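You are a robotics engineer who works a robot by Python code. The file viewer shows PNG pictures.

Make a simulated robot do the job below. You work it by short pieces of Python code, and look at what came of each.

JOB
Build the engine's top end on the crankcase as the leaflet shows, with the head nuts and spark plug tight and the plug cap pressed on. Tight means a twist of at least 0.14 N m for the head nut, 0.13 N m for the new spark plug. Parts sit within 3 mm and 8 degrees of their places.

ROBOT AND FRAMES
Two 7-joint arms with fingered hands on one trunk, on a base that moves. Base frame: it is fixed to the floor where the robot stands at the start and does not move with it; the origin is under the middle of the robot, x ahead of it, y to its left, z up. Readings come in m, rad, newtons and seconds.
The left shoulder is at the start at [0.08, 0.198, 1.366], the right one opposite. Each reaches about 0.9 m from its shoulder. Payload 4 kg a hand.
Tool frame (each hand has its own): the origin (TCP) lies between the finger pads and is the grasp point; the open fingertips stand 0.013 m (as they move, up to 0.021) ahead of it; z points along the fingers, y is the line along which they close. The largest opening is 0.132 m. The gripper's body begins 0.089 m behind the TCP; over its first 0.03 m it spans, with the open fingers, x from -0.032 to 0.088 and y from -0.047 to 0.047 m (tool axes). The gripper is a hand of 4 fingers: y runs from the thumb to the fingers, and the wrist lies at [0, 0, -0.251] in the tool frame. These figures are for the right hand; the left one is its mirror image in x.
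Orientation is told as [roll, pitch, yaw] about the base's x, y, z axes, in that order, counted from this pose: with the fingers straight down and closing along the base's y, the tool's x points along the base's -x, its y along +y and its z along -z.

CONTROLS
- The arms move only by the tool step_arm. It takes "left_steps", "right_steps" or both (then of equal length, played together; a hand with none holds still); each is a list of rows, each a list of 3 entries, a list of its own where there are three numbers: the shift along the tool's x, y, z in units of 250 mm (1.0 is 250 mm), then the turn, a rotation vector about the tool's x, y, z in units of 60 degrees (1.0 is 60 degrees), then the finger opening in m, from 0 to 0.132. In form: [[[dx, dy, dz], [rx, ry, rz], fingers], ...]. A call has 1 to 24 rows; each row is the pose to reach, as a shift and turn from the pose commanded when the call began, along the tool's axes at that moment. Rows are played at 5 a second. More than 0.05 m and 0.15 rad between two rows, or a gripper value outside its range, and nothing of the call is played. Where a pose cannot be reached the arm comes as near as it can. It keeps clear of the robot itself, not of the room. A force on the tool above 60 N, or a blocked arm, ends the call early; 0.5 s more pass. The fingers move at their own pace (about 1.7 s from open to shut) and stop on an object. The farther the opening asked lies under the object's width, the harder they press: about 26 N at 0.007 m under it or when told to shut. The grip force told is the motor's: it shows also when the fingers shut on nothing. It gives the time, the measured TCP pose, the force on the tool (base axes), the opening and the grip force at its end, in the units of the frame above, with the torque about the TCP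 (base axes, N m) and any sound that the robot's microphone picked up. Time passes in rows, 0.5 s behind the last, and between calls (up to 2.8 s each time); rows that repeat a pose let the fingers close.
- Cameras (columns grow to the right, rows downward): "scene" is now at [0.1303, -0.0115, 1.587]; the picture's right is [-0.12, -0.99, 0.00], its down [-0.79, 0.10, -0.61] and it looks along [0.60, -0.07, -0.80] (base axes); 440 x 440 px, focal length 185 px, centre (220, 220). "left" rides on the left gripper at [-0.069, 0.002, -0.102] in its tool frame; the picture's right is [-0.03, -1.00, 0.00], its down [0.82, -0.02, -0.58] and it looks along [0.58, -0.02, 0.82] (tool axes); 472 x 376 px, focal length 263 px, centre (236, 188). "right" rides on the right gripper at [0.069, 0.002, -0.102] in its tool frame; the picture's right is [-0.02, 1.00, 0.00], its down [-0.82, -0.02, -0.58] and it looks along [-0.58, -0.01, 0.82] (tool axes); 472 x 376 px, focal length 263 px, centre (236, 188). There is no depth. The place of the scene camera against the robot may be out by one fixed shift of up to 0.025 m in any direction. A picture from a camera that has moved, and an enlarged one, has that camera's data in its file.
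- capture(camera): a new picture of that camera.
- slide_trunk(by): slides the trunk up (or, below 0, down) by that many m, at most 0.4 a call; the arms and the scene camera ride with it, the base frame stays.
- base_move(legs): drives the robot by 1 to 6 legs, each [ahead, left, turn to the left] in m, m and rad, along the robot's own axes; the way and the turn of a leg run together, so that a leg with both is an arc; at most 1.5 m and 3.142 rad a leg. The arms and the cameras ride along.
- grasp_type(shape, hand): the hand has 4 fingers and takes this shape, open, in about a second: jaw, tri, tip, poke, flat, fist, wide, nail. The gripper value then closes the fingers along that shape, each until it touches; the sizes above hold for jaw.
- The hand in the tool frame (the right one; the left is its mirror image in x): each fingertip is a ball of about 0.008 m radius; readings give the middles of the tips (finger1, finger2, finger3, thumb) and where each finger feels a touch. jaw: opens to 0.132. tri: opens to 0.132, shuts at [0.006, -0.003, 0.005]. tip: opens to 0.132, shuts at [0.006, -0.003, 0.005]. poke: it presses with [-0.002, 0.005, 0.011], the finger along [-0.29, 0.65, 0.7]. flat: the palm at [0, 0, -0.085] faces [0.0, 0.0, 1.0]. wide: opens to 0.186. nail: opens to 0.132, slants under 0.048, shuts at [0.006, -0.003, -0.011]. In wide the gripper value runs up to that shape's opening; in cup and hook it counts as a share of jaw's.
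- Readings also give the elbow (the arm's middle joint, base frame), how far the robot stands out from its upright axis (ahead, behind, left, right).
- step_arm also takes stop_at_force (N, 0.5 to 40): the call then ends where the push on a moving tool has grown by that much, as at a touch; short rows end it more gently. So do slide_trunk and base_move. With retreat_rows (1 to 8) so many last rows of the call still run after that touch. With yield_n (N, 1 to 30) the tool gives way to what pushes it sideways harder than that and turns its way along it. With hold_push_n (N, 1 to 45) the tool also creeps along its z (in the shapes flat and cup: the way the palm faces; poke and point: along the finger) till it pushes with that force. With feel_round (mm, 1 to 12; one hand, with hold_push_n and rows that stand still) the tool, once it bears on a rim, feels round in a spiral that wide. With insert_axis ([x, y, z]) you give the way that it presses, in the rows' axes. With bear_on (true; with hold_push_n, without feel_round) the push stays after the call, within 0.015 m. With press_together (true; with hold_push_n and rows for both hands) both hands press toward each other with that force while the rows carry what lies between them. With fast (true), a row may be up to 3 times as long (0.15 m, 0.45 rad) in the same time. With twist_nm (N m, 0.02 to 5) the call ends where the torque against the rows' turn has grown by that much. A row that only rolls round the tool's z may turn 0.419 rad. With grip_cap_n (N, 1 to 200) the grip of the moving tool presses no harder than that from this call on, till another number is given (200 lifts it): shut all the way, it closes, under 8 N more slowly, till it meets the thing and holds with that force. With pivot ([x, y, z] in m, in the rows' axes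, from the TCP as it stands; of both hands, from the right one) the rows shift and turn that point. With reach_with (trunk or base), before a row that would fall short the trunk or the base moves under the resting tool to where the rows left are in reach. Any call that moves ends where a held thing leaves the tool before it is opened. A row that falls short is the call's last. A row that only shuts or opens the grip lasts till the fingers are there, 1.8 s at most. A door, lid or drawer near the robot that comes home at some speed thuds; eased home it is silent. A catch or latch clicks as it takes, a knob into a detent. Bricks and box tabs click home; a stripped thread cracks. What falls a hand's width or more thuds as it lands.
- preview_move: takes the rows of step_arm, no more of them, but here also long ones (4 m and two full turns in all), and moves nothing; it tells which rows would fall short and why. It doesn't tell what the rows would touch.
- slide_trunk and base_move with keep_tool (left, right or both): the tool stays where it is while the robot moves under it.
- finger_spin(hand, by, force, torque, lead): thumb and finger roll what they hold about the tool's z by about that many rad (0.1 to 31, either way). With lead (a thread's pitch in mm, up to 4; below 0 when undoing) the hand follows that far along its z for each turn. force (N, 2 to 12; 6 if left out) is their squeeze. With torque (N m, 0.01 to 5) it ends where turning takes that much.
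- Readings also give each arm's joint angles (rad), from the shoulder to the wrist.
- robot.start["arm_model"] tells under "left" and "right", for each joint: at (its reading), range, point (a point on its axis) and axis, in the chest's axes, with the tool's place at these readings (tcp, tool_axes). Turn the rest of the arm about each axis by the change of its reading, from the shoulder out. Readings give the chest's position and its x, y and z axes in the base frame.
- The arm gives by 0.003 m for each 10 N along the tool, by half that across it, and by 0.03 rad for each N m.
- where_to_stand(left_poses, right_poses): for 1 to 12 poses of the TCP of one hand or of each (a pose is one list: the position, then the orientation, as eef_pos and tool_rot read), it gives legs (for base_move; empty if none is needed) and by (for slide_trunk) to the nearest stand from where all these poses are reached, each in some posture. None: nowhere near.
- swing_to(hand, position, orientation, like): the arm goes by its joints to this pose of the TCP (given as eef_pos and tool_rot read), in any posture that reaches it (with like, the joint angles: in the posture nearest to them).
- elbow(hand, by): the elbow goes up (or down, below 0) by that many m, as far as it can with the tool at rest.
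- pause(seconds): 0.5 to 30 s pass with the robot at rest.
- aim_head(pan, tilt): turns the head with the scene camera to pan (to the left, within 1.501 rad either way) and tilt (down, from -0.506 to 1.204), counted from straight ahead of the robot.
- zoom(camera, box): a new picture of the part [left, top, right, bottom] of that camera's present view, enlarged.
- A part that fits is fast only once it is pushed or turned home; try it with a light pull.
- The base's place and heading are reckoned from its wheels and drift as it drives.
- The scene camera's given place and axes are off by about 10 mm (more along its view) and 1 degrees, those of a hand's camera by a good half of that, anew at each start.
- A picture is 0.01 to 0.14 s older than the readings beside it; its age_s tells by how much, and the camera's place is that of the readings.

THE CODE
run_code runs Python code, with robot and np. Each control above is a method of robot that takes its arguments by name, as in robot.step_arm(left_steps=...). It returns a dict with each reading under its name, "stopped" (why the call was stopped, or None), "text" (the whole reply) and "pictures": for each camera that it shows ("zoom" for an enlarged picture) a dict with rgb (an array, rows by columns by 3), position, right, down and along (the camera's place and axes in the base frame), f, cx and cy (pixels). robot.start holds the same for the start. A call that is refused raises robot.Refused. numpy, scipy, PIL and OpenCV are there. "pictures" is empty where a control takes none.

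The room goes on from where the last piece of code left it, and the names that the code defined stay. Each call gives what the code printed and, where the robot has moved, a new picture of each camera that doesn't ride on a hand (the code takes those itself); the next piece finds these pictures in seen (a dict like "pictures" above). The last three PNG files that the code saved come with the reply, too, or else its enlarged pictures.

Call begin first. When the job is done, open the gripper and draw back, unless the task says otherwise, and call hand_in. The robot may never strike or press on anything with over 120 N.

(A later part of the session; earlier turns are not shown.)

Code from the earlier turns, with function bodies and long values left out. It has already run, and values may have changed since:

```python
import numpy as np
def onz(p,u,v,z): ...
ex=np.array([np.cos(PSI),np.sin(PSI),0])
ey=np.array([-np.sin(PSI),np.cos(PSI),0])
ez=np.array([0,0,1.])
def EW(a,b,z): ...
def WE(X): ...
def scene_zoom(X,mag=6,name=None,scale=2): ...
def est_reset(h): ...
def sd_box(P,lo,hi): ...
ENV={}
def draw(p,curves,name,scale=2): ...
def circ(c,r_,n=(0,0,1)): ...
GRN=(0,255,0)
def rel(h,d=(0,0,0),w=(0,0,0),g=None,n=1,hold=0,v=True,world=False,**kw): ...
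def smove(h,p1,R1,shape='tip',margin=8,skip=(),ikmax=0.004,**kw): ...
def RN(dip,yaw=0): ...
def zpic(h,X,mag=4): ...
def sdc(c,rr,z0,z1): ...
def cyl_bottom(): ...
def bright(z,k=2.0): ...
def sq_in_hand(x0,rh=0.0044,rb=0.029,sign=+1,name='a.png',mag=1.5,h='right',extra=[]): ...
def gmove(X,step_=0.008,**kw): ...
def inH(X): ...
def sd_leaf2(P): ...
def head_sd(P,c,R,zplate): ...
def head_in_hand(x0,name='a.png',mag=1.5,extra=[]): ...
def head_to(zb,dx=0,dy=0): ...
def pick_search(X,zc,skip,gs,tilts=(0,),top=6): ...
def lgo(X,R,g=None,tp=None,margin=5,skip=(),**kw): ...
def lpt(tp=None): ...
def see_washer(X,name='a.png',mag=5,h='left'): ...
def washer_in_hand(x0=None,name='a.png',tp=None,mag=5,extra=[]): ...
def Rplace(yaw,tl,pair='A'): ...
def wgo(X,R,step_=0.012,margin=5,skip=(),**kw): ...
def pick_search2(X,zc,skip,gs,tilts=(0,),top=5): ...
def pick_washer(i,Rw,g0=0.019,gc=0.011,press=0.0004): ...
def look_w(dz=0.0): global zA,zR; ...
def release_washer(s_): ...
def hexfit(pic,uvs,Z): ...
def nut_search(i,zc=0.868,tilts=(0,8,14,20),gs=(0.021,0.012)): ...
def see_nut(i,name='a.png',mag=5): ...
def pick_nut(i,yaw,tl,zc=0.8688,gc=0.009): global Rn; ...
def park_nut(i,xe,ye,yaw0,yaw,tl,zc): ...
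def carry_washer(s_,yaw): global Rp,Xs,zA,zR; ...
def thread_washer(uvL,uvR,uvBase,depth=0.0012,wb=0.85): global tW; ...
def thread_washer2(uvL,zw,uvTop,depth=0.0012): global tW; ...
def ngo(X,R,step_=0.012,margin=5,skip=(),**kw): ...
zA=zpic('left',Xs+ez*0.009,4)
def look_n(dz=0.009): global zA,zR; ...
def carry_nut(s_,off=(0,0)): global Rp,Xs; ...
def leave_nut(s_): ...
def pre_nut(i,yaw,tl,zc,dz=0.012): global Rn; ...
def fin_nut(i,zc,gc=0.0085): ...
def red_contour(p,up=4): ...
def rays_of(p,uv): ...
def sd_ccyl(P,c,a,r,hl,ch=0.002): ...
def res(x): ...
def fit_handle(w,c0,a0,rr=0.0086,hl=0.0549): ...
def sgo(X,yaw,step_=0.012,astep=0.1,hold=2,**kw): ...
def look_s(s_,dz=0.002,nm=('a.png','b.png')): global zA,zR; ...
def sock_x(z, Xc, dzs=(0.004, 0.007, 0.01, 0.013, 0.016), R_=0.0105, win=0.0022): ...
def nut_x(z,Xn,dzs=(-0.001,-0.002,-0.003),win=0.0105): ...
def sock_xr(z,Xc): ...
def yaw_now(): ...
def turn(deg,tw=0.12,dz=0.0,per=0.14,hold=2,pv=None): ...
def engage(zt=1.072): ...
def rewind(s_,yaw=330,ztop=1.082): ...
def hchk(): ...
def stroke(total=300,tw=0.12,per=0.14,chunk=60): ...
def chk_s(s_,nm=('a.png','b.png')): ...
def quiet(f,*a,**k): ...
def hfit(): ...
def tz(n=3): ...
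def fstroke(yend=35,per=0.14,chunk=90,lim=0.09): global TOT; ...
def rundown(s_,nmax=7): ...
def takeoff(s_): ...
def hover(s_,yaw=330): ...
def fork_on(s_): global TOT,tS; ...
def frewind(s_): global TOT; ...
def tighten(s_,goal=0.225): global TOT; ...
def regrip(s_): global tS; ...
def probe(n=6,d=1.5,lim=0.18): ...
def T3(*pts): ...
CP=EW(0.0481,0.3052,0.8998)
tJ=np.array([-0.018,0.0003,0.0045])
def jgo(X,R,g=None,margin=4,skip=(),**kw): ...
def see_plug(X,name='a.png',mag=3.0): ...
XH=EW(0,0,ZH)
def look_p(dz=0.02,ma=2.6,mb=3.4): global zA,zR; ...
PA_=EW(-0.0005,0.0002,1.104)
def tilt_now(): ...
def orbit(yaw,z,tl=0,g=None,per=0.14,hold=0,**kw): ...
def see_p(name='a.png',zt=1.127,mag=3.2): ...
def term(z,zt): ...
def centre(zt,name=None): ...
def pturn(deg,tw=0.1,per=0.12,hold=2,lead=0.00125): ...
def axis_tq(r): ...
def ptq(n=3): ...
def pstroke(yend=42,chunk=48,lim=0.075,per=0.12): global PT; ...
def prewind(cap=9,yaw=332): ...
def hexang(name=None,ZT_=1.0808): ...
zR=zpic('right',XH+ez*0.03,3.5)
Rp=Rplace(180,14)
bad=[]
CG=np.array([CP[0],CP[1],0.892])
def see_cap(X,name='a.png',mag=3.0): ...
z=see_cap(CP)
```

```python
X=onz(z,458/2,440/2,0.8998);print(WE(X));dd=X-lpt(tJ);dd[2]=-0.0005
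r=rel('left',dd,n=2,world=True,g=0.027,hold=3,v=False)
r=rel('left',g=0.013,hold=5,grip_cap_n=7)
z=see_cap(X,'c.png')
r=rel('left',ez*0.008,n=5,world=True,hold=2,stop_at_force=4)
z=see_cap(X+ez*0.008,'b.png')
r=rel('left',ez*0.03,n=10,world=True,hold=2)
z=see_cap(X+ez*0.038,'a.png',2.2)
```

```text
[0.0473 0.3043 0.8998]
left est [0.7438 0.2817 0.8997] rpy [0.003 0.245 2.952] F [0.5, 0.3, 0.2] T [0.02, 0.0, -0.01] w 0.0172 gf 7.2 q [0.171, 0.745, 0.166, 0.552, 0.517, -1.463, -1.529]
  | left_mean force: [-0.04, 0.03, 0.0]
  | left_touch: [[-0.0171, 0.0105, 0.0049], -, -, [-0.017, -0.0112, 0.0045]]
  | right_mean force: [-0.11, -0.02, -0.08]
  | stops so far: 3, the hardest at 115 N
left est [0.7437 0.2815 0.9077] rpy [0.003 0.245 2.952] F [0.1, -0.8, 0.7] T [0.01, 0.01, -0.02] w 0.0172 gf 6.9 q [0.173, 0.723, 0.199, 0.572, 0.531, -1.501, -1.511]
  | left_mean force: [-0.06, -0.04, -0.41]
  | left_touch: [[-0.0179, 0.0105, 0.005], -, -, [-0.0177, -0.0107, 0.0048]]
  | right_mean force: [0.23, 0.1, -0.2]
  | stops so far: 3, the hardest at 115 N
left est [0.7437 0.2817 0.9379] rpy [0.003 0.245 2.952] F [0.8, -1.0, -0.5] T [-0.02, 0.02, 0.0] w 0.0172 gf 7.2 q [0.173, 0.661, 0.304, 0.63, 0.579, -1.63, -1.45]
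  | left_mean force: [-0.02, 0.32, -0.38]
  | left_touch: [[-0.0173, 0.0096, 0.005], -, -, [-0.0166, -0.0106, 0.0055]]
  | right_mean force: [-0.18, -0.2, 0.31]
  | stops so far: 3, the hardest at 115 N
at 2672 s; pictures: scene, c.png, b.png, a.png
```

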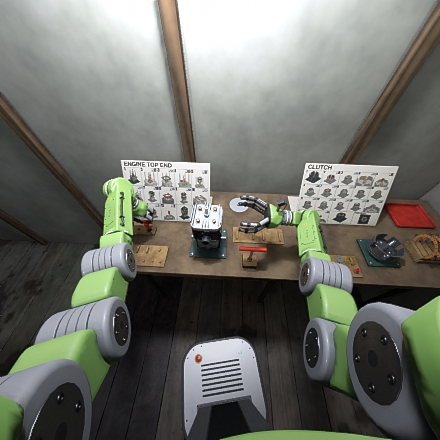

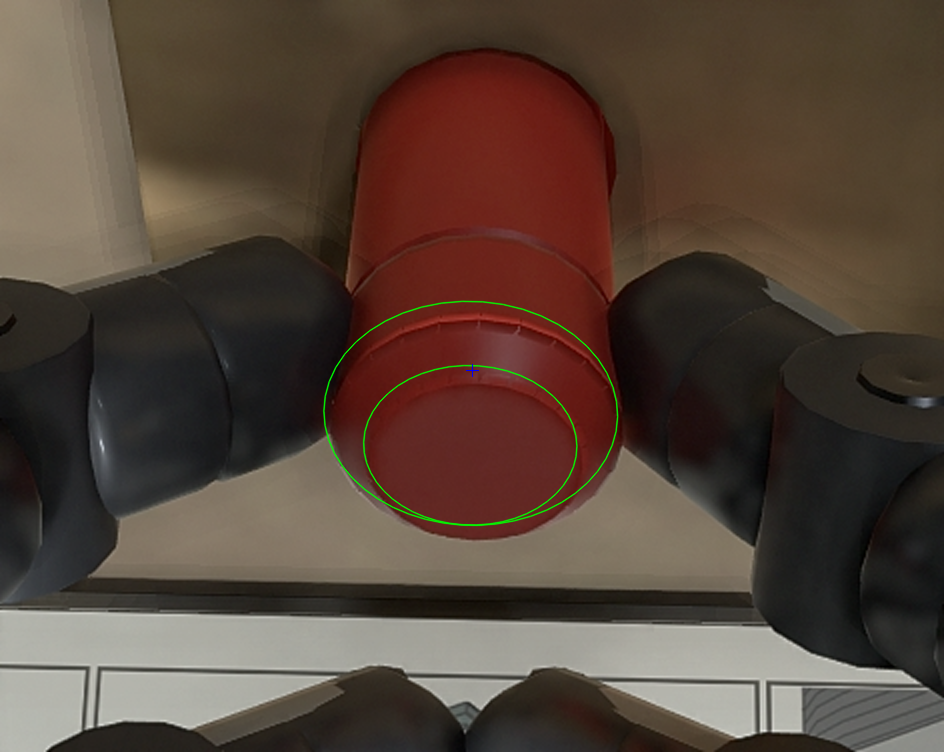

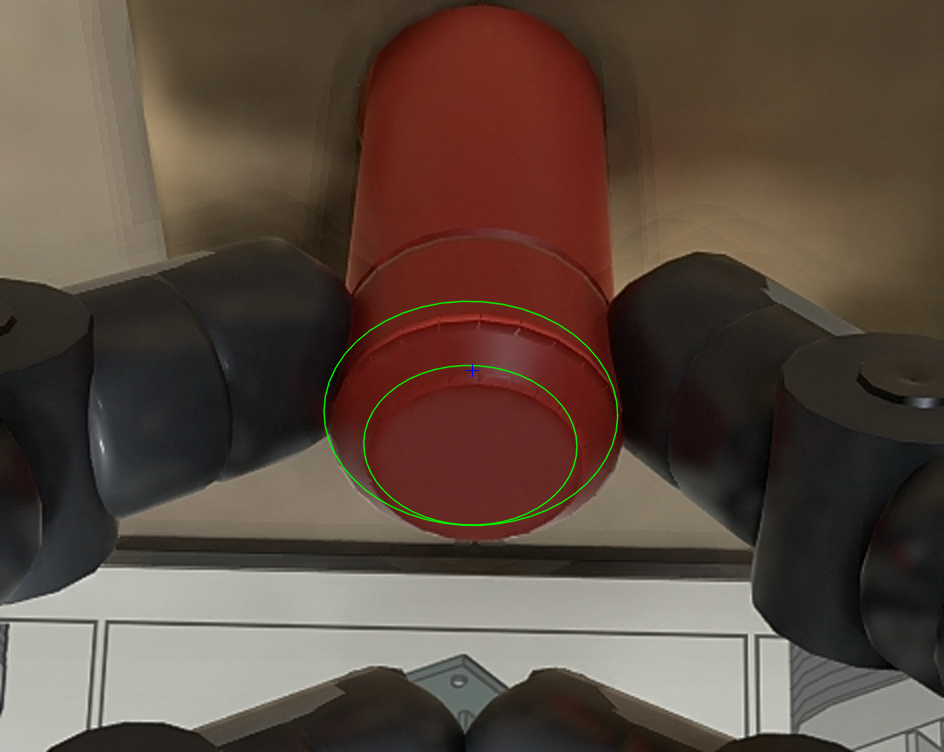

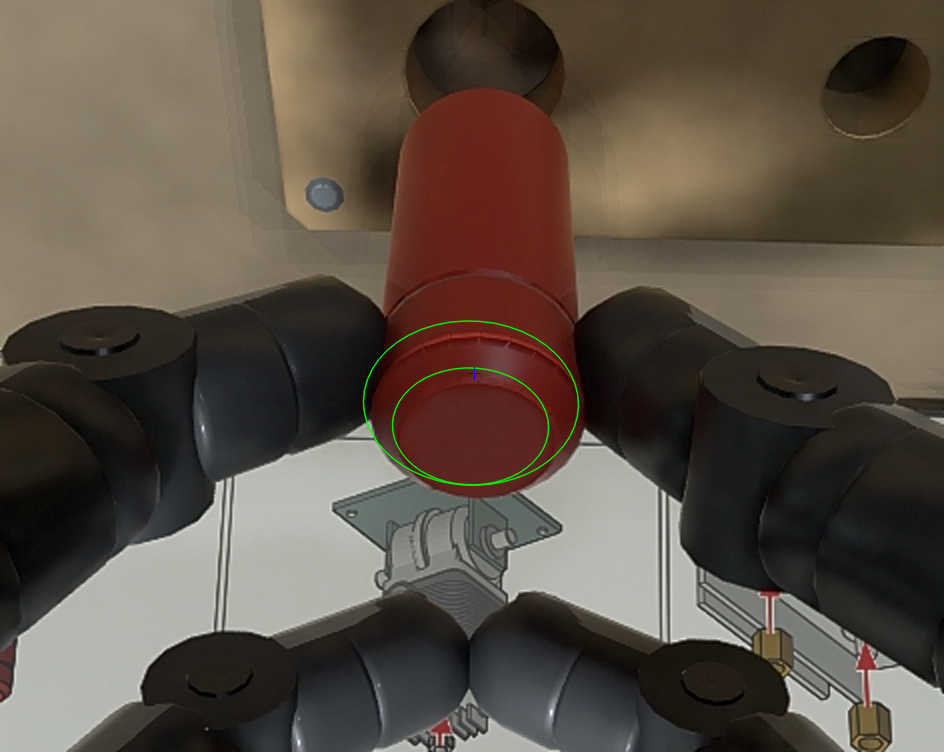

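```python
del ENV['cap']
jgo(EW(0.02,0.27,1.03),Rp,step_=0.014)
jgo(EW(0.0,0.19,1.185),Rp,step_=0.016)
jgo(EW(-0.001,0.0,1.185),Rp,step_=0.016)
jgo(EW(-0.001,0.0,1.174),Rp,step_=0.004,hold=2)
def look_c(zc=1.125,ma=3.5,mb=3.6):
    global zA,zR
    zA=zpic('left',EW(0,0,zc),ma);draw(bright(zA,1.3),[(circ(EW(0,0,1.1225),0.003),GRN)],'a.png')
    zR=zpic('right',EW(0,0,zc),mb);draw(bright(zR,1.3),[(np.array([XH,XH+ez*0.13]),GRN)],'b.png')
look_c()
```

```text
[0.0201 0.2697 1.0307] 0.0172 6.9 [[-0.0175, 0.0098, 0.0044], None, None, [-0.0165, -0.0114, 0.0045]] None 1.408
[0.0007 0.1898 1.1846] 0.0172 6.7 [[-0.0166, 0.0102, 0.0054], None, None, [-0.0183, -0.0104, 0.0049]] None 1.411
[-0.0018  0.      1.1837] 0.0163 7.3 [[-0.0173, 0.0114, 0.0051], None, None, [-0.017, -0.0104, 0.0052]] None 1.411
[-0.0015 -0.0001  1.1741] 0.0163 7.8 [[-0.0172, 0.0105, 0.0052], None, None, [-0.017, -0.0098, 0.0046]] [-0.34, -0.02, -0.25] 1.411
at 2682 s; pictures: scene, a.png, b.png
```

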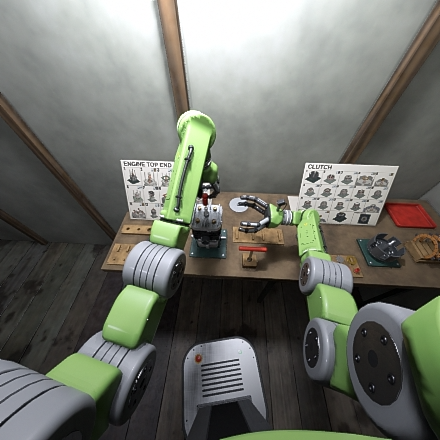

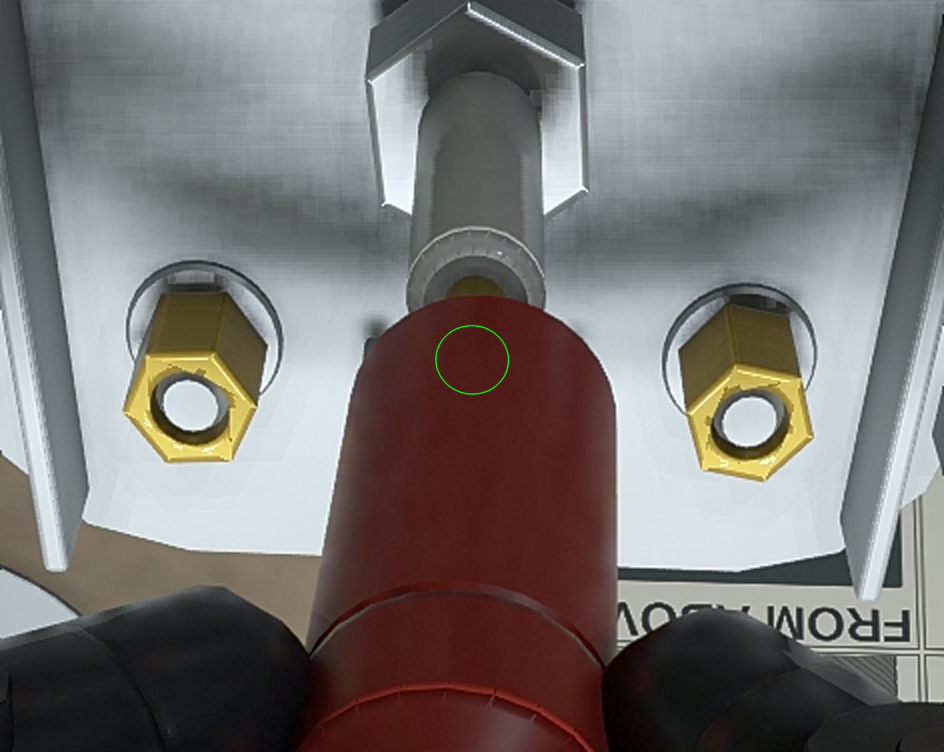

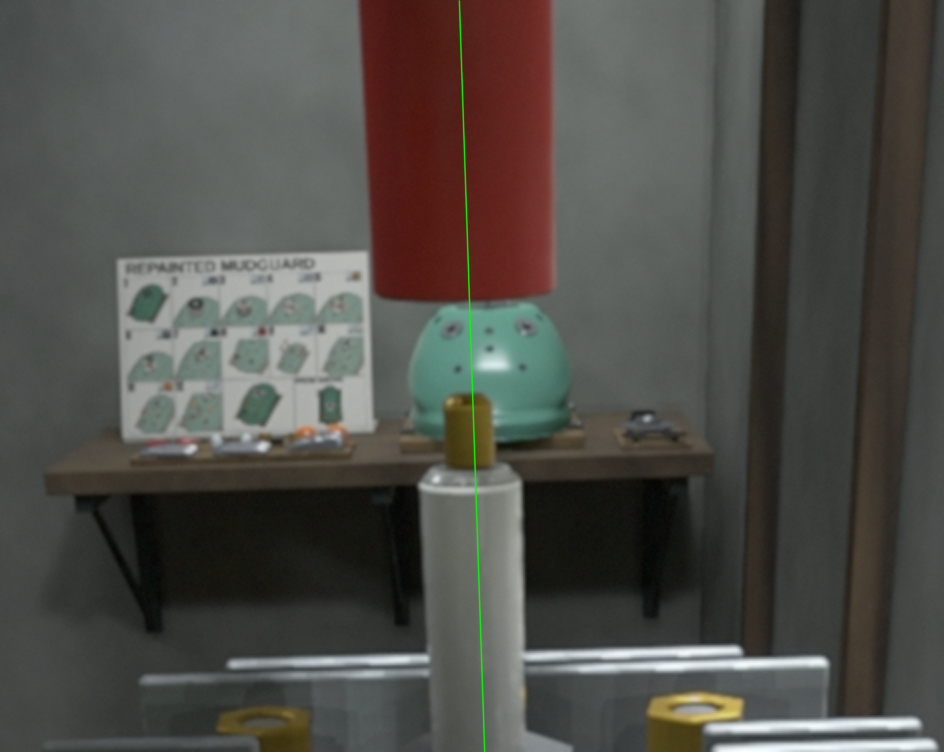

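```python
r=rel('left',-ey*0.0007-ez*0.009,n=6,world=True,hold=1,v=False)
r=rel('left',-ez*0.009,n=12,world=True,hold=2,stop_at_force=2.0)
print(WE(lpt(tJ)))
look_c(1.115)
```

```text
left est [ 0.6385 -0.0092  1.1652] rpy [0.001 0.246 2.953] F [0.1, -0.3, 0.2] T [-0.01, -0.02, 0.01] w 0.0167 gf 6.7 q [-0.403, 0.291, 1.196, 0.668, 0.901, -2.463, -0.422]
  | left_mean force: [0.22, 0.34, -0.68]
  | left_touch: [[-0.0174, 0.0103, 0.0054], -, -, [-0.0174, -0.0106, 0.0044]]
  | right_mean force: [-0.1, 0.21, -0.33]
  | stops so far: 3, the hardest at 115 N
[-0.0011 -0.001   1.1565]
at 2686 s; pictures: scene, a.png, b.png
```

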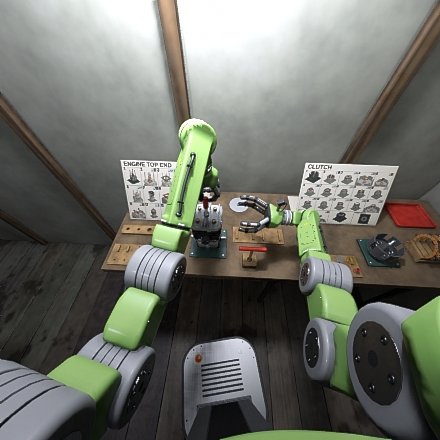

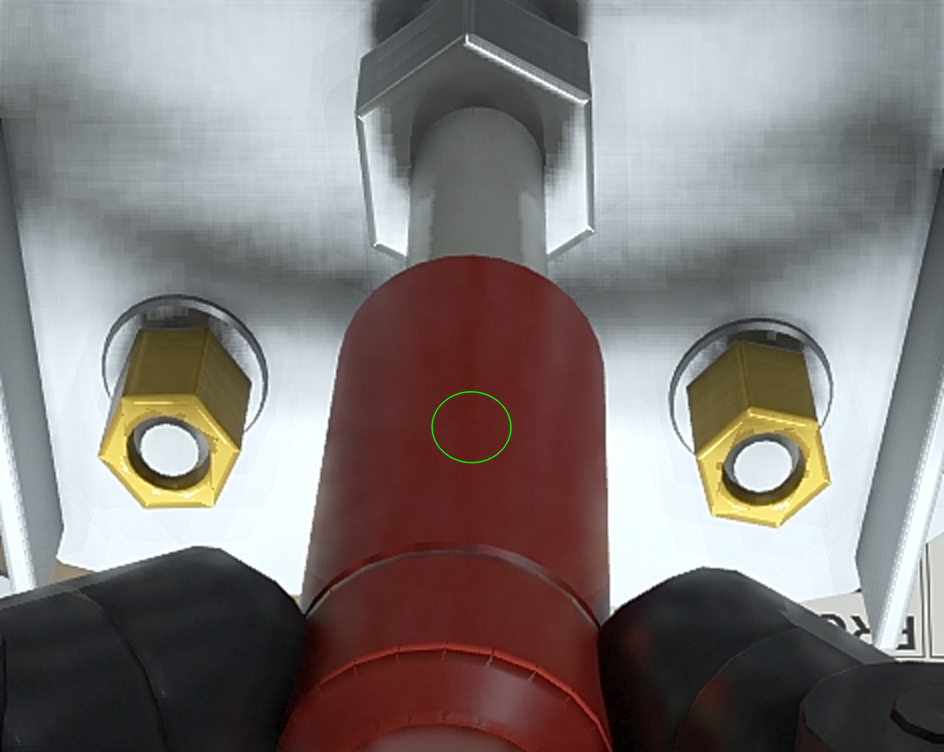

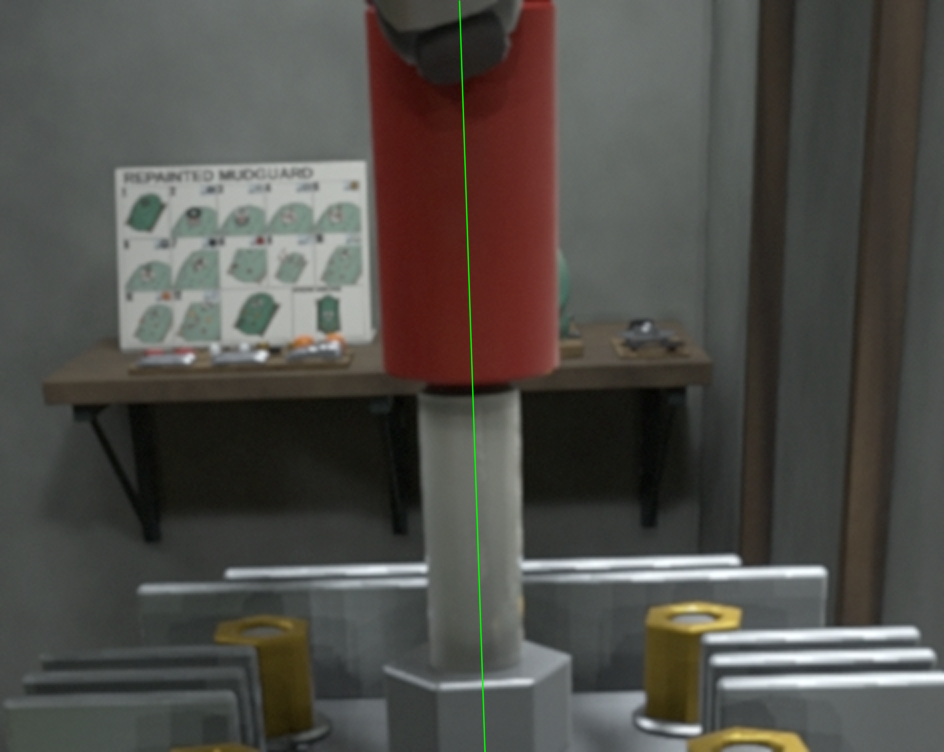

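```python
r=rel('left',ey*0.0004-ez*0.006,n=8,world=True,hold=1,stop_at_force=2.5,v=False);print(WE(lpt(tJ)),r['stopped'],r['left_force'])
if not r['stopped']:
    r=rel('left',ey*0.0008-ez*0.010,n=10,world=True,hold=1,stop_at_force=2.5,v=False);print(WE(lpt(tJ)),r['stopped'],r['left_force'])
if not r['stopped']:
    r=rel('left',-ez*0.014,n=20,world=True,hold=2,stop_at_force=2.5)
print(WE(lpt(tJ)))
look_c(1.105,3.0,3.6)
```

```text
[-0.001  -0.0008  1.1507] None [-0.7, 0.4, -0.1]
[-0.0011 -0.0001  1.1406] None [0.4, -0.3, -0.3]
left est [ 0.6384 -0.0081  1.1354] rpy [0.002 0.246 2.953] F [0.8, 0.3, 0.7] T [-0.03, 0.01, -0.02] w 0.016 gf 6.7 q [-0.4, 0.243, 1.145, 0.728, 0.846, -2.386, -0.478]
  | left_mean force: [0.24, -0.23, 0.97]
  | left_touch: [[-0.0175, 0.0099, 0.0055], -, -, [-0.0166, -0.0114, 0.0056]]
  | right_mean force: [0.18, 0.08, -0.32]
  | stops so far: 3, the hardest at 115 N
[-0.0013  0.0001  1.1266]
at 2695 s; pictures: scene, a.png, b.png
```

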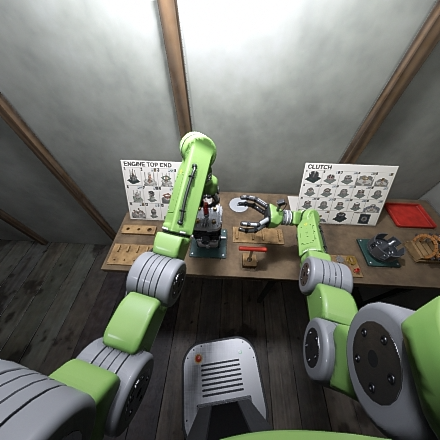

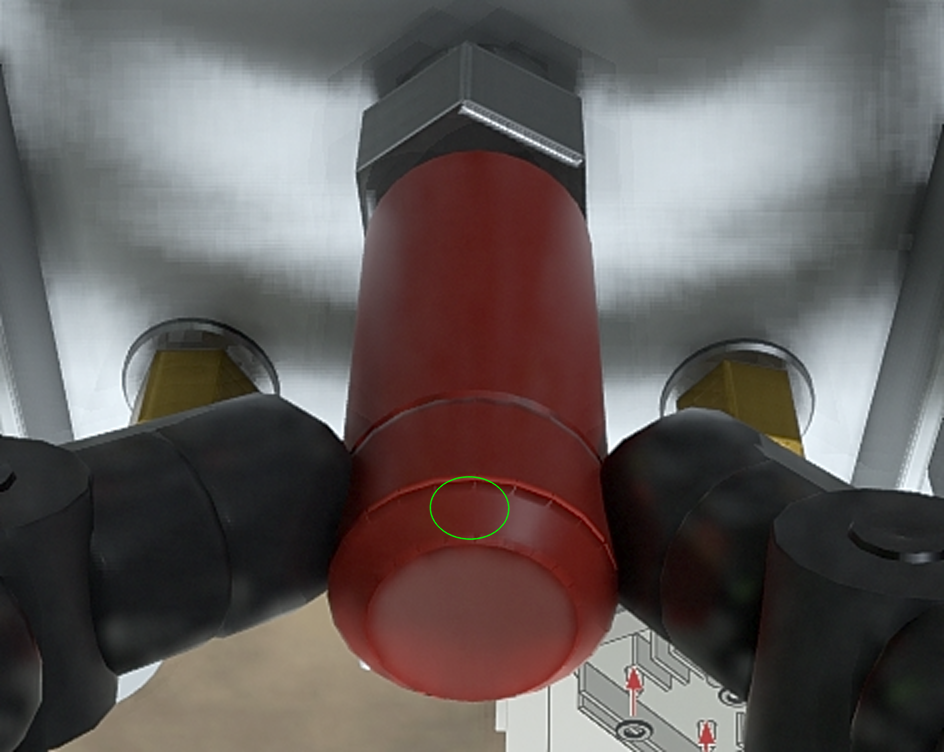

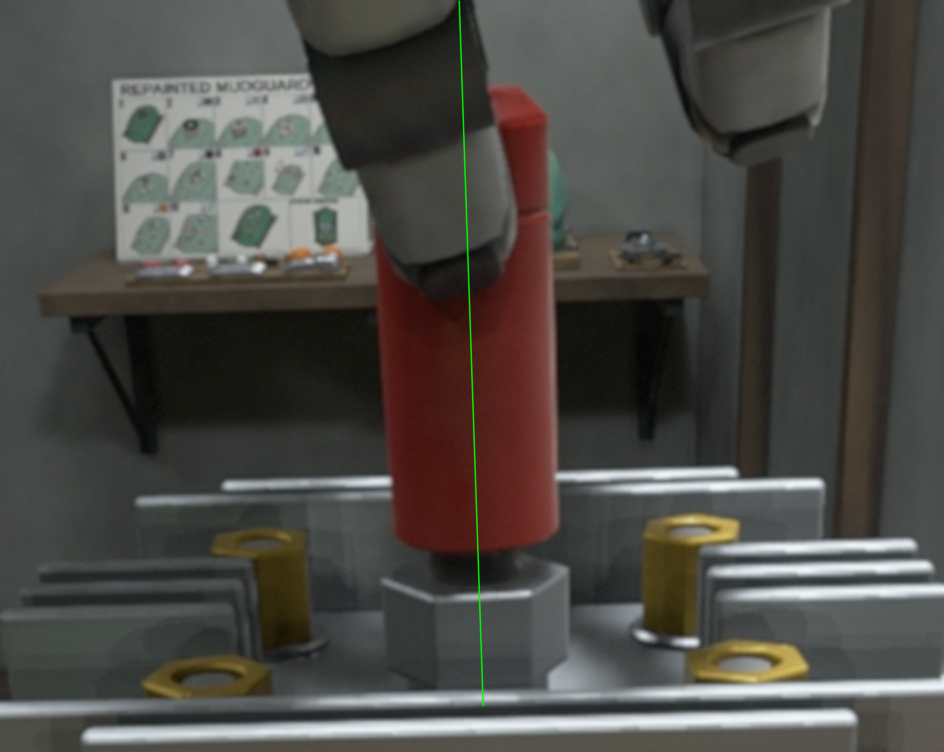

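```python
r=rel('left',g=0.036,hold=4,v=False)
look_c(1.105,3.0,3.6);import shutil;shutil.copy('b.png','c.png')
Xc_=onz(zA,473/2,622/2,1.135);print(WE(Xc_))
r=rel('left',ez*0.035,n=7,world=True,hold=1,stop_at_force=4,v=False)
ENV['plug']=sdc(PA_,0.0105,1.06,1.136)
Rv=Rplace(180,0)
jgo(EW(-0.0006,0.0002,1.162),Rv,g=0.0,hold=4,grip_cap_n=10)
r=jgo(EW(-0.0006,0.0002,1.149),Rv,step_=0.003,hold=2,margin=2);print(r['left_fingertips'])
look_c(1.125,3.0,3.6)
```

```text
[0.0001 0.0004 1.135 ]
[-0.0008 -0.0003  1.1617] 0.0003 9.8 None [0.1, 0.0, 0.01] 1.411
[-0.0004  0.0005  1.1494] 0.0003 10.6 None [-0.25, -0.29, -0.55] 1.411
[[-0.0183, 0.0059, 0.0049], [0.0181, 0.0056, 0.0049], [0.0176, -0.0051, 0.0065], [-0.0183, -0.0037, 0.0044]]
at 2705 s; pictures: scene, c.png, a.png, b.png
```

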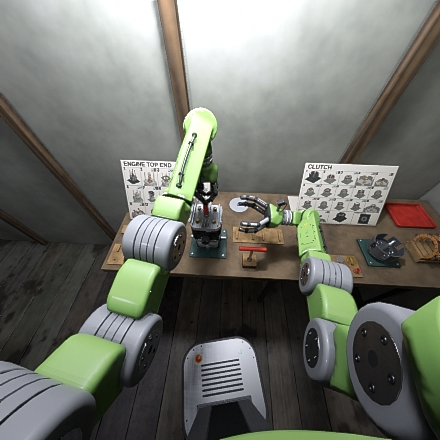

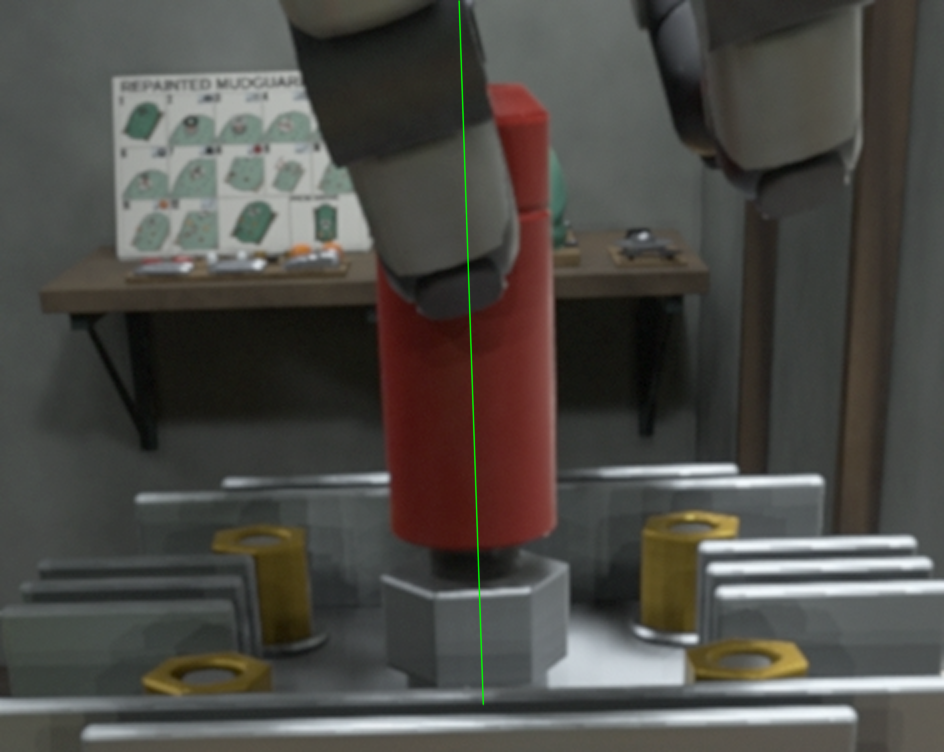

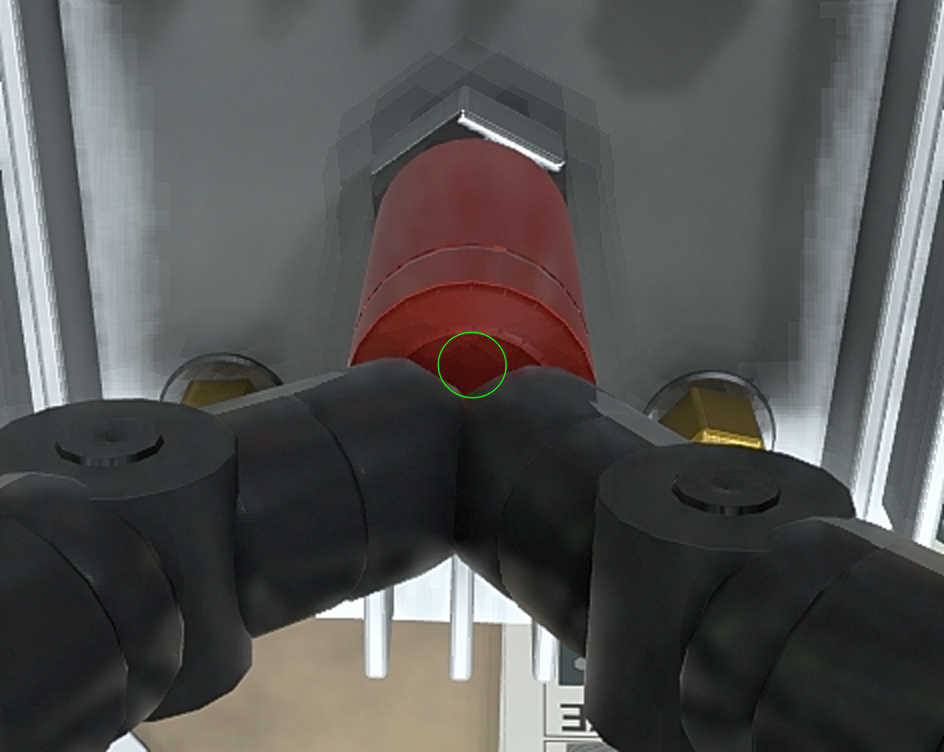

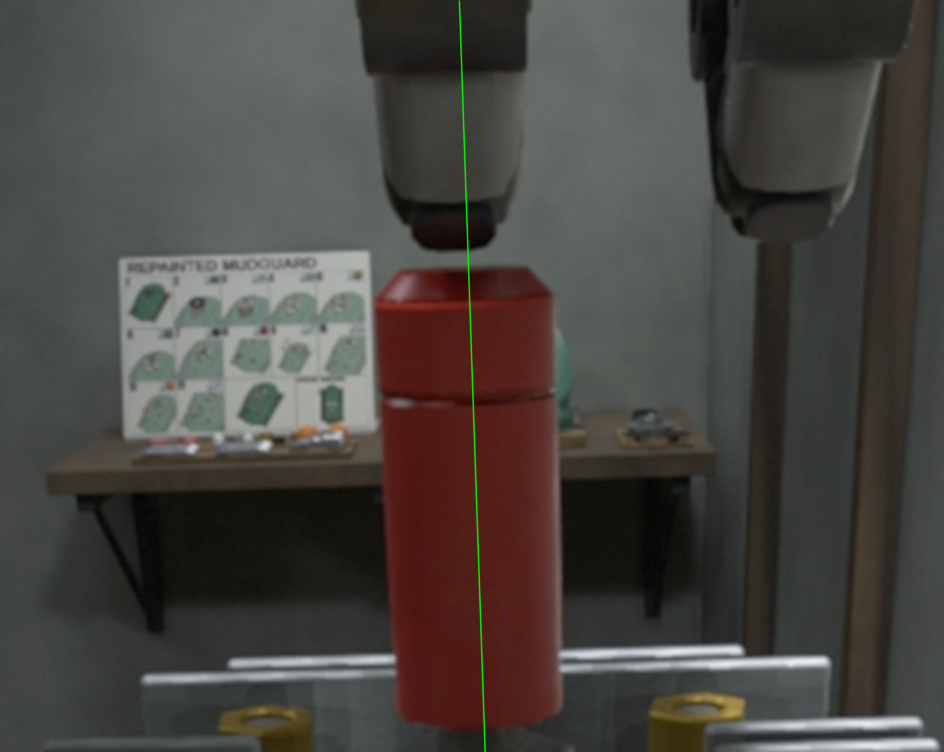

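```python
def extra(r): return [l for l in r['text'].split('\n') if not l.startswith(('time','left_','right_','trunk','robot x','stands','chest','head','left joints','right joints'))]
r=rel('left',ex*0.001-ez*0.0015,n=3,world=True,hold=1,v=False)
for k in range(14):
    r=rel('left',-ez*0.001,n=2,world=True,hold=3,v=False,stop_at_force=12)
    F=r.get('left_mean force',r['left_force']);print(round(lpt(tJ)[2],4),r['left_eef_pos'][2],F,r['left_gripper_width'],extra(r))
    if r['stopped'] or F[2]>14: break
look_c(1.105,3.0,3.6)
```

```text
1.1469 1.1509 [0.01, 0.1, 0.09] 0.0003 ['stops so far: 3, the hardest at 115 N']
1.1459 1.1506 [-0.36, -0.13, 1.9] 0.0003 ['stops so far: 3, the hardest at 115 N']
1.1451 1.1505 [0.74, 0.24, 3.88] 0.0003 ['stops so far: 3, the hardest at 115 N']
1.1445 1.1504 [-0.41, -0.1, 5.52] 0.0003 ['stops so far: 3, the hardest at 115 N']
1.1439 1.1504 [0.56, 0.25, 7.39] 0.0003 ['stops so far: 3, the hardest at 115 N']
1.1435 1.1501 [0.08, -0.7, 8.73] 0.0003 ['stops so far: 3, the hardest at 115 N']
1.143 1.15 [0.6, -0.22, 10.58] 0.0003 ['heard: snap', 'stops so far: 3, the hardest at 115 N']
1.142 1.15 [0.65, -0.23, 10.51] 0.0003 ['stops so far: 3, the hardest at 115 N']
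1.1457 1.1502 [-1.08, 0.47, 13.49] 0.0003 ['stops so far: 3, the hardest at 115 N']
1.1452 1.1502 [-0.24, 0.29, 15.73] 0.0003 ['stops so far: 3, the hardest at 115 N']
at 2721 s; pictures: scene, a.png, b.png
```

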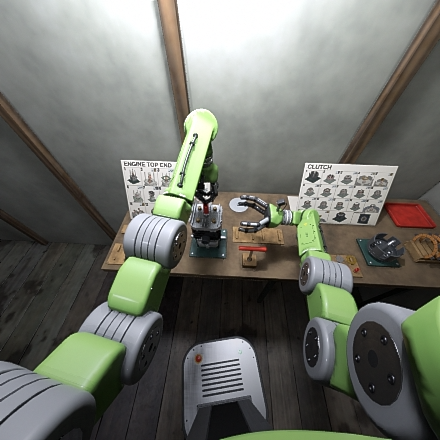

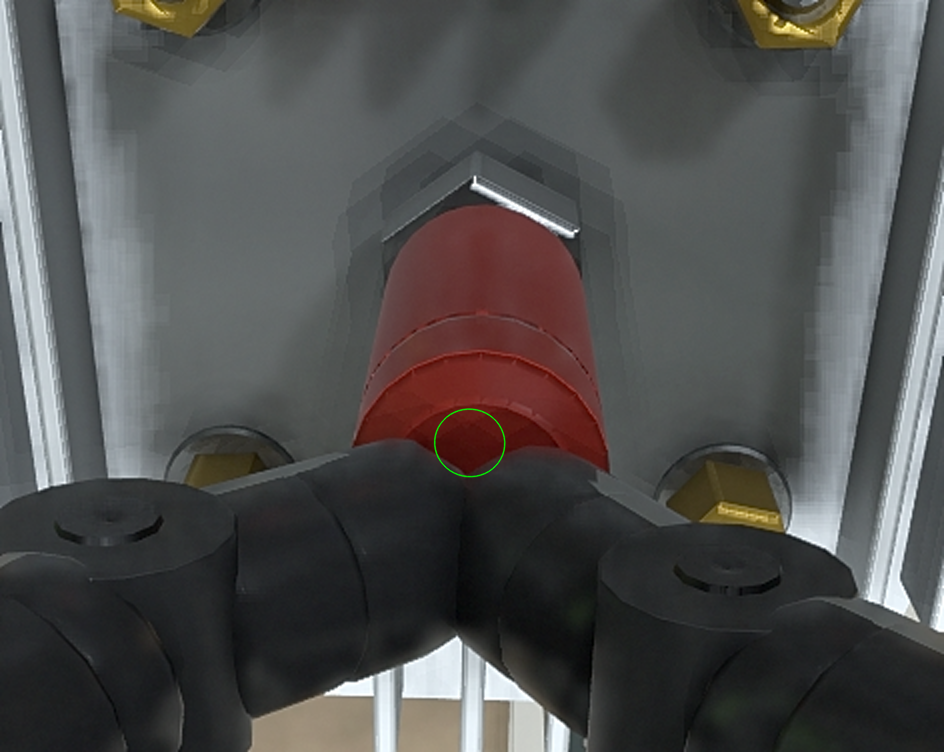

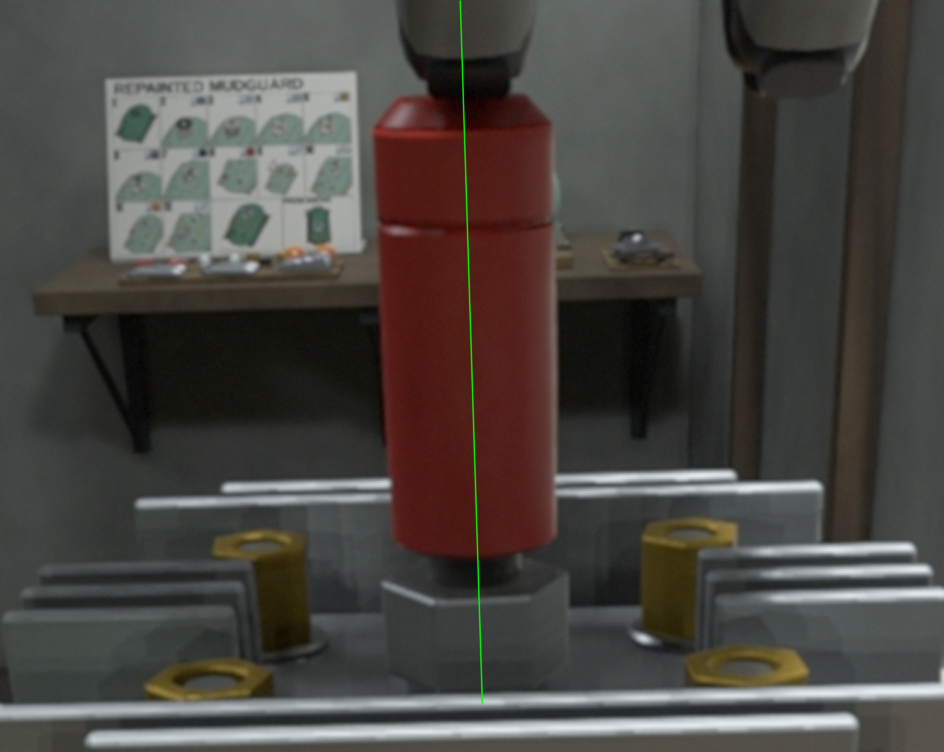

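```python
r=rel('left',ez*0.02,n=10,world=True,hold=2,v=False);print(extra(r))
r=rel('left',g=0.036,hold=4,v=False)
est_reset('left')
jgo(EW(-0.0005,0.0003,1.152),Rp,g=0.036,hold=1)
jgo(EW(-0.0005,0.0003,1.124),Rp,step_=0.005,hold=2,margin=3)
z=zpic('left',EW(0,0,1.125),3.0);draw(bright(z,1.2),[(circ(EW(-0.0005,0.0003,1.1365),0.0075),GRN),(lpt(tJ)[None],(0,0,255))],'a.png')
zR=zpic('right',EW(0,0,1.105),3.6);draw(bright(zR,1.3),[],'b.png')
```

```text
['stops so far: 3, the hardest at 115 N']
[-0.      0.0009  1.1515] 0.0355 0.1 None None 1.408
[-0.0007  0.0009  1.1242] 0.0355 0.0 None [0.32, -0.17, 0.03] 1.408
at 2729 s; pictures: scene, a.png, b.png
```

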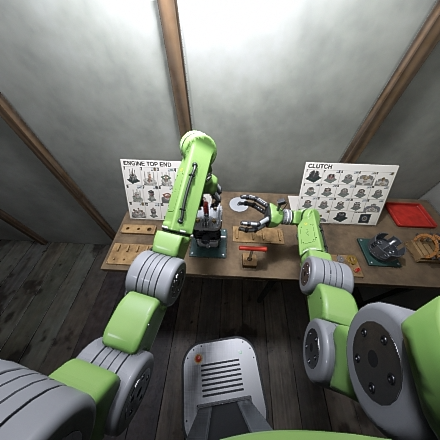

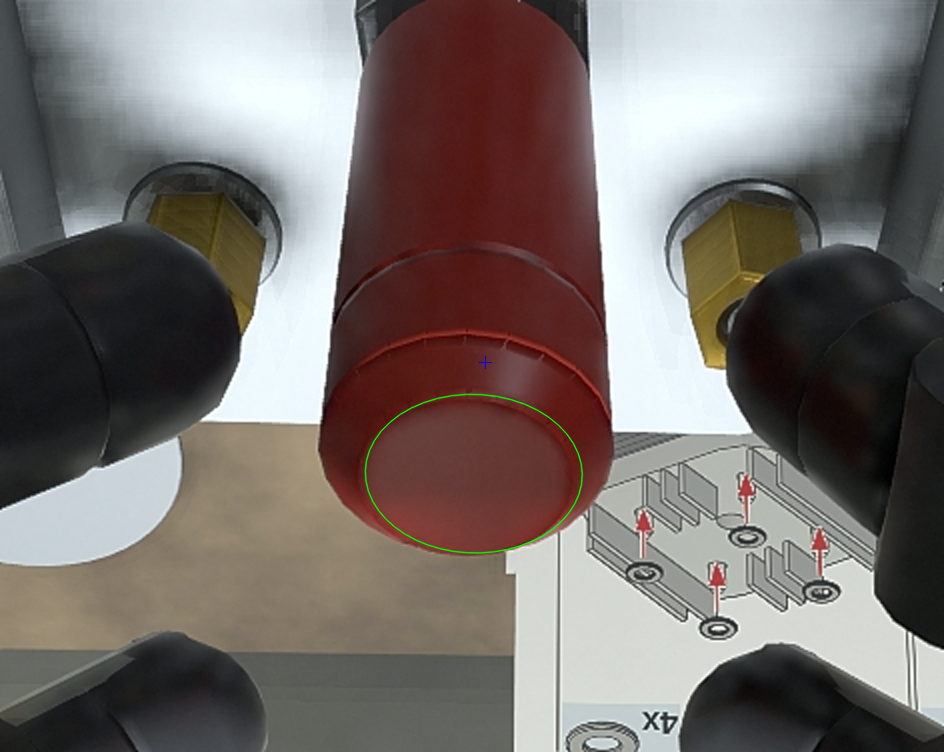

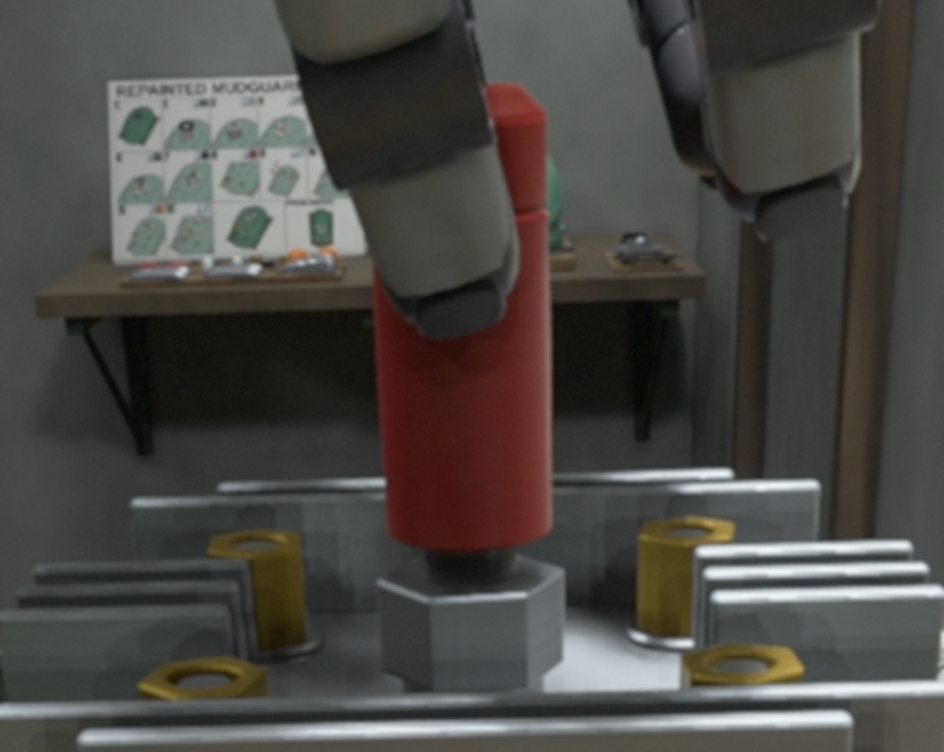

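```python
r=rel('left',-ey*0.0011+ex*0.0003,n=2,world=True,g=0.026,hold=3,v=False)
r=rel('left',g=0.013,hold=5,grip_cap_n=5);
for k in range(3):
    r=rel('left',ez*0.0006,n=2,world=True,hold=3,v=False,stop_at_force=3)
    F=r.get('left_mean force',r['left_force']);print(r['left_eef_pos'][2],F,r['left_touch'],extra(r))
    if r['stopped'] or F[2]<-1.7: break
zR=zpic('right',EW(0,0,1.105),3.6);draw(bright(zR,1.3),[],'b.png')
r=rel('left',g=0.04,hold=5);print(extra(r))
zR=zpic('right',EW(0,0,1.105),3.6);draw(bright(zR,1.3),[],'a.png')
```

```text
left est [ 0.6383 -0.0079  1.133 ] rpy [-0.002  0.243  2.949] F [0.1, 0.2, 0.4] T [-0.01, 0.0, 0.01] w 0.0167 gf 5.3 q [-0.403, 0.25, 1.164, 0.691, 0.834, -2.377, -0.489]
  | left_mean force: [-0.26, -0.2, -0.06]
  | left_touch: [[-0.0176, 0.0102, 0.0046], -, -, [-0.0167, -0.0106, 0.0053]]
  | right_mean force: [0.02, -0.13, 0.09]
  | stops so far: 3, the hardest at 115 N
1.1328 [-1.1, -0.07, -0.04] [[-0.0162, 0.0097, 0.0052], None, None, [-0.0169, -0.0109, 0.0051]] ['stops so far: 3, the hardest at 115 N']
1.1329 [-2.32, 0.76, -2.14] [[-0.0172, 0.01, 0.005], None, None, [-0.0174, -0.0106, 0.0046]] ['stops so far: 3, the hardest at 115 N', "stopped in row 5 (left hand): the force on the tool changed by as much as was asked; the commanded pose now lies on the row's line, as far along as the tool got"]
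left est [ 0.6386 -0.0091  1.1331] rpy [-0.003  0.243  2.948] F [0.5, 0.3, -0.2] T [-0.01, -0.02, 0.03] w 0.0411 gf 0.1 q [-0.403, 0.253, 1.164, 0.688, 0.834, -2.377, -0.489]
  | left_mean force: [-0.6, 0.29, -0.25]
  | right_mean force: [0.08, 0.13, 0.0]
  | stops so far: 3, the hardest at 115 N
['stops so far: 3, the hardest at 115 N']
at 2737 s; pictures: scene, b.png, a.png
```

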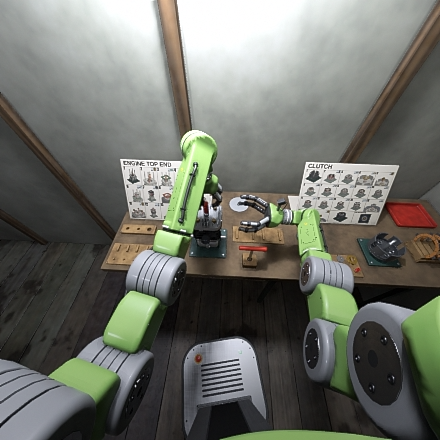

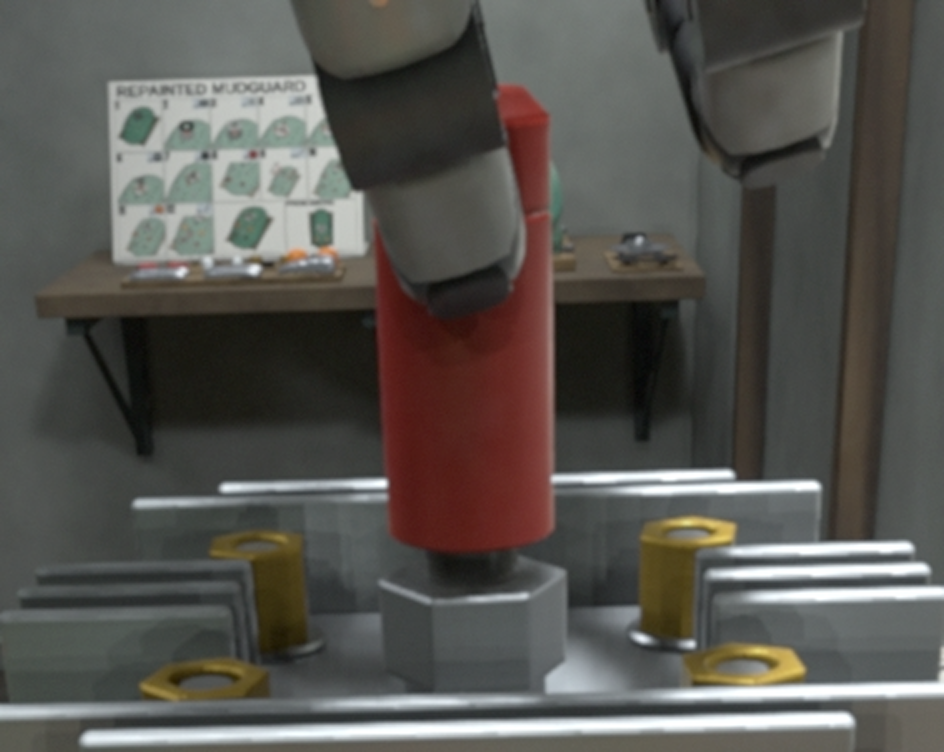

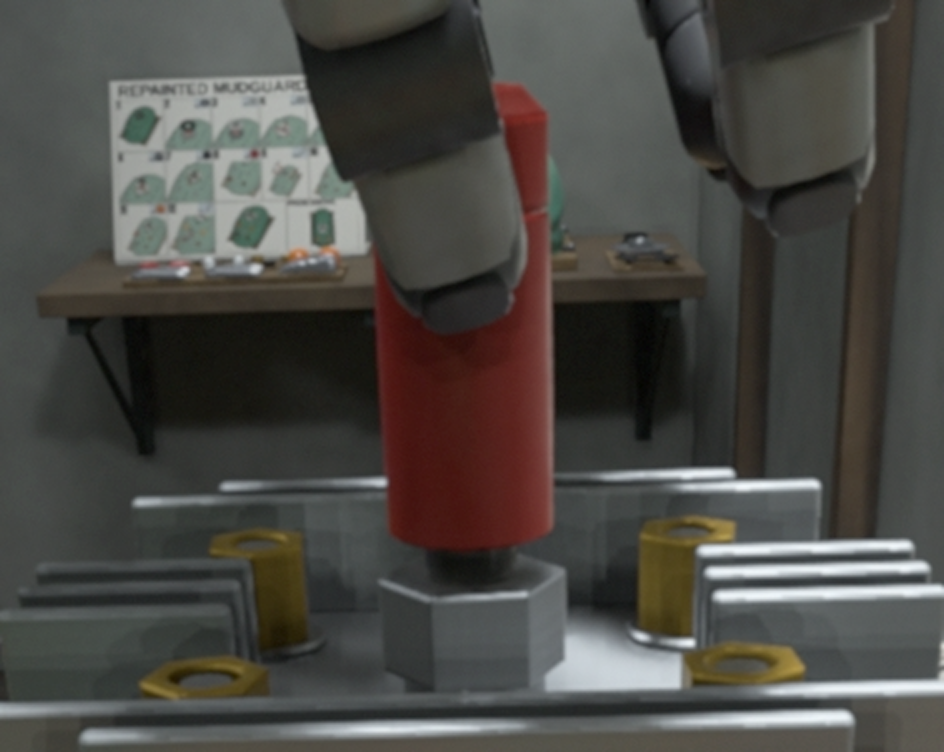

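```python
r=rel('left',ez*0.05,n=8,world=True,g=0.06,hold=1,stop_at_force=4,v=False)
jgo(EW(0.0,0.0,1.19),Rplace(180,5),g=0.11,hold=3)
z=zpic('left',EW(0,0,1.08),1.8);draw(bright(z,1.1),[],'a.png')
jgo(EW(-0.02,0.22,1.16),Rplace(180,25),g=0.11,hold=2)
del ENV['rhand']
r=smove('right',EW(0.0,-0.23,1.09),RN(-5,-5),'jaw',g=0.12,margin=10,hold=3,v=False)
z=zpic('right',EW(0,0,1.02),1.7);draw(bright(z,1.3),[],'b.png')
z=scene_zoom(EW(0,-0.03,0.98),3.0,'c.png')
```

```text
[ 0.0001 -0.0004  1.1898] 0.1076 0.0 None [-0.04, 0.03, -0.07] 1.408
[-0.0196  0.2194  1.1602] 0.1076 0.0 None [-0.05, 0.5, 0.22] 1.407
at 2745 s; pictures: scene, a.png, b.png, c.png
```

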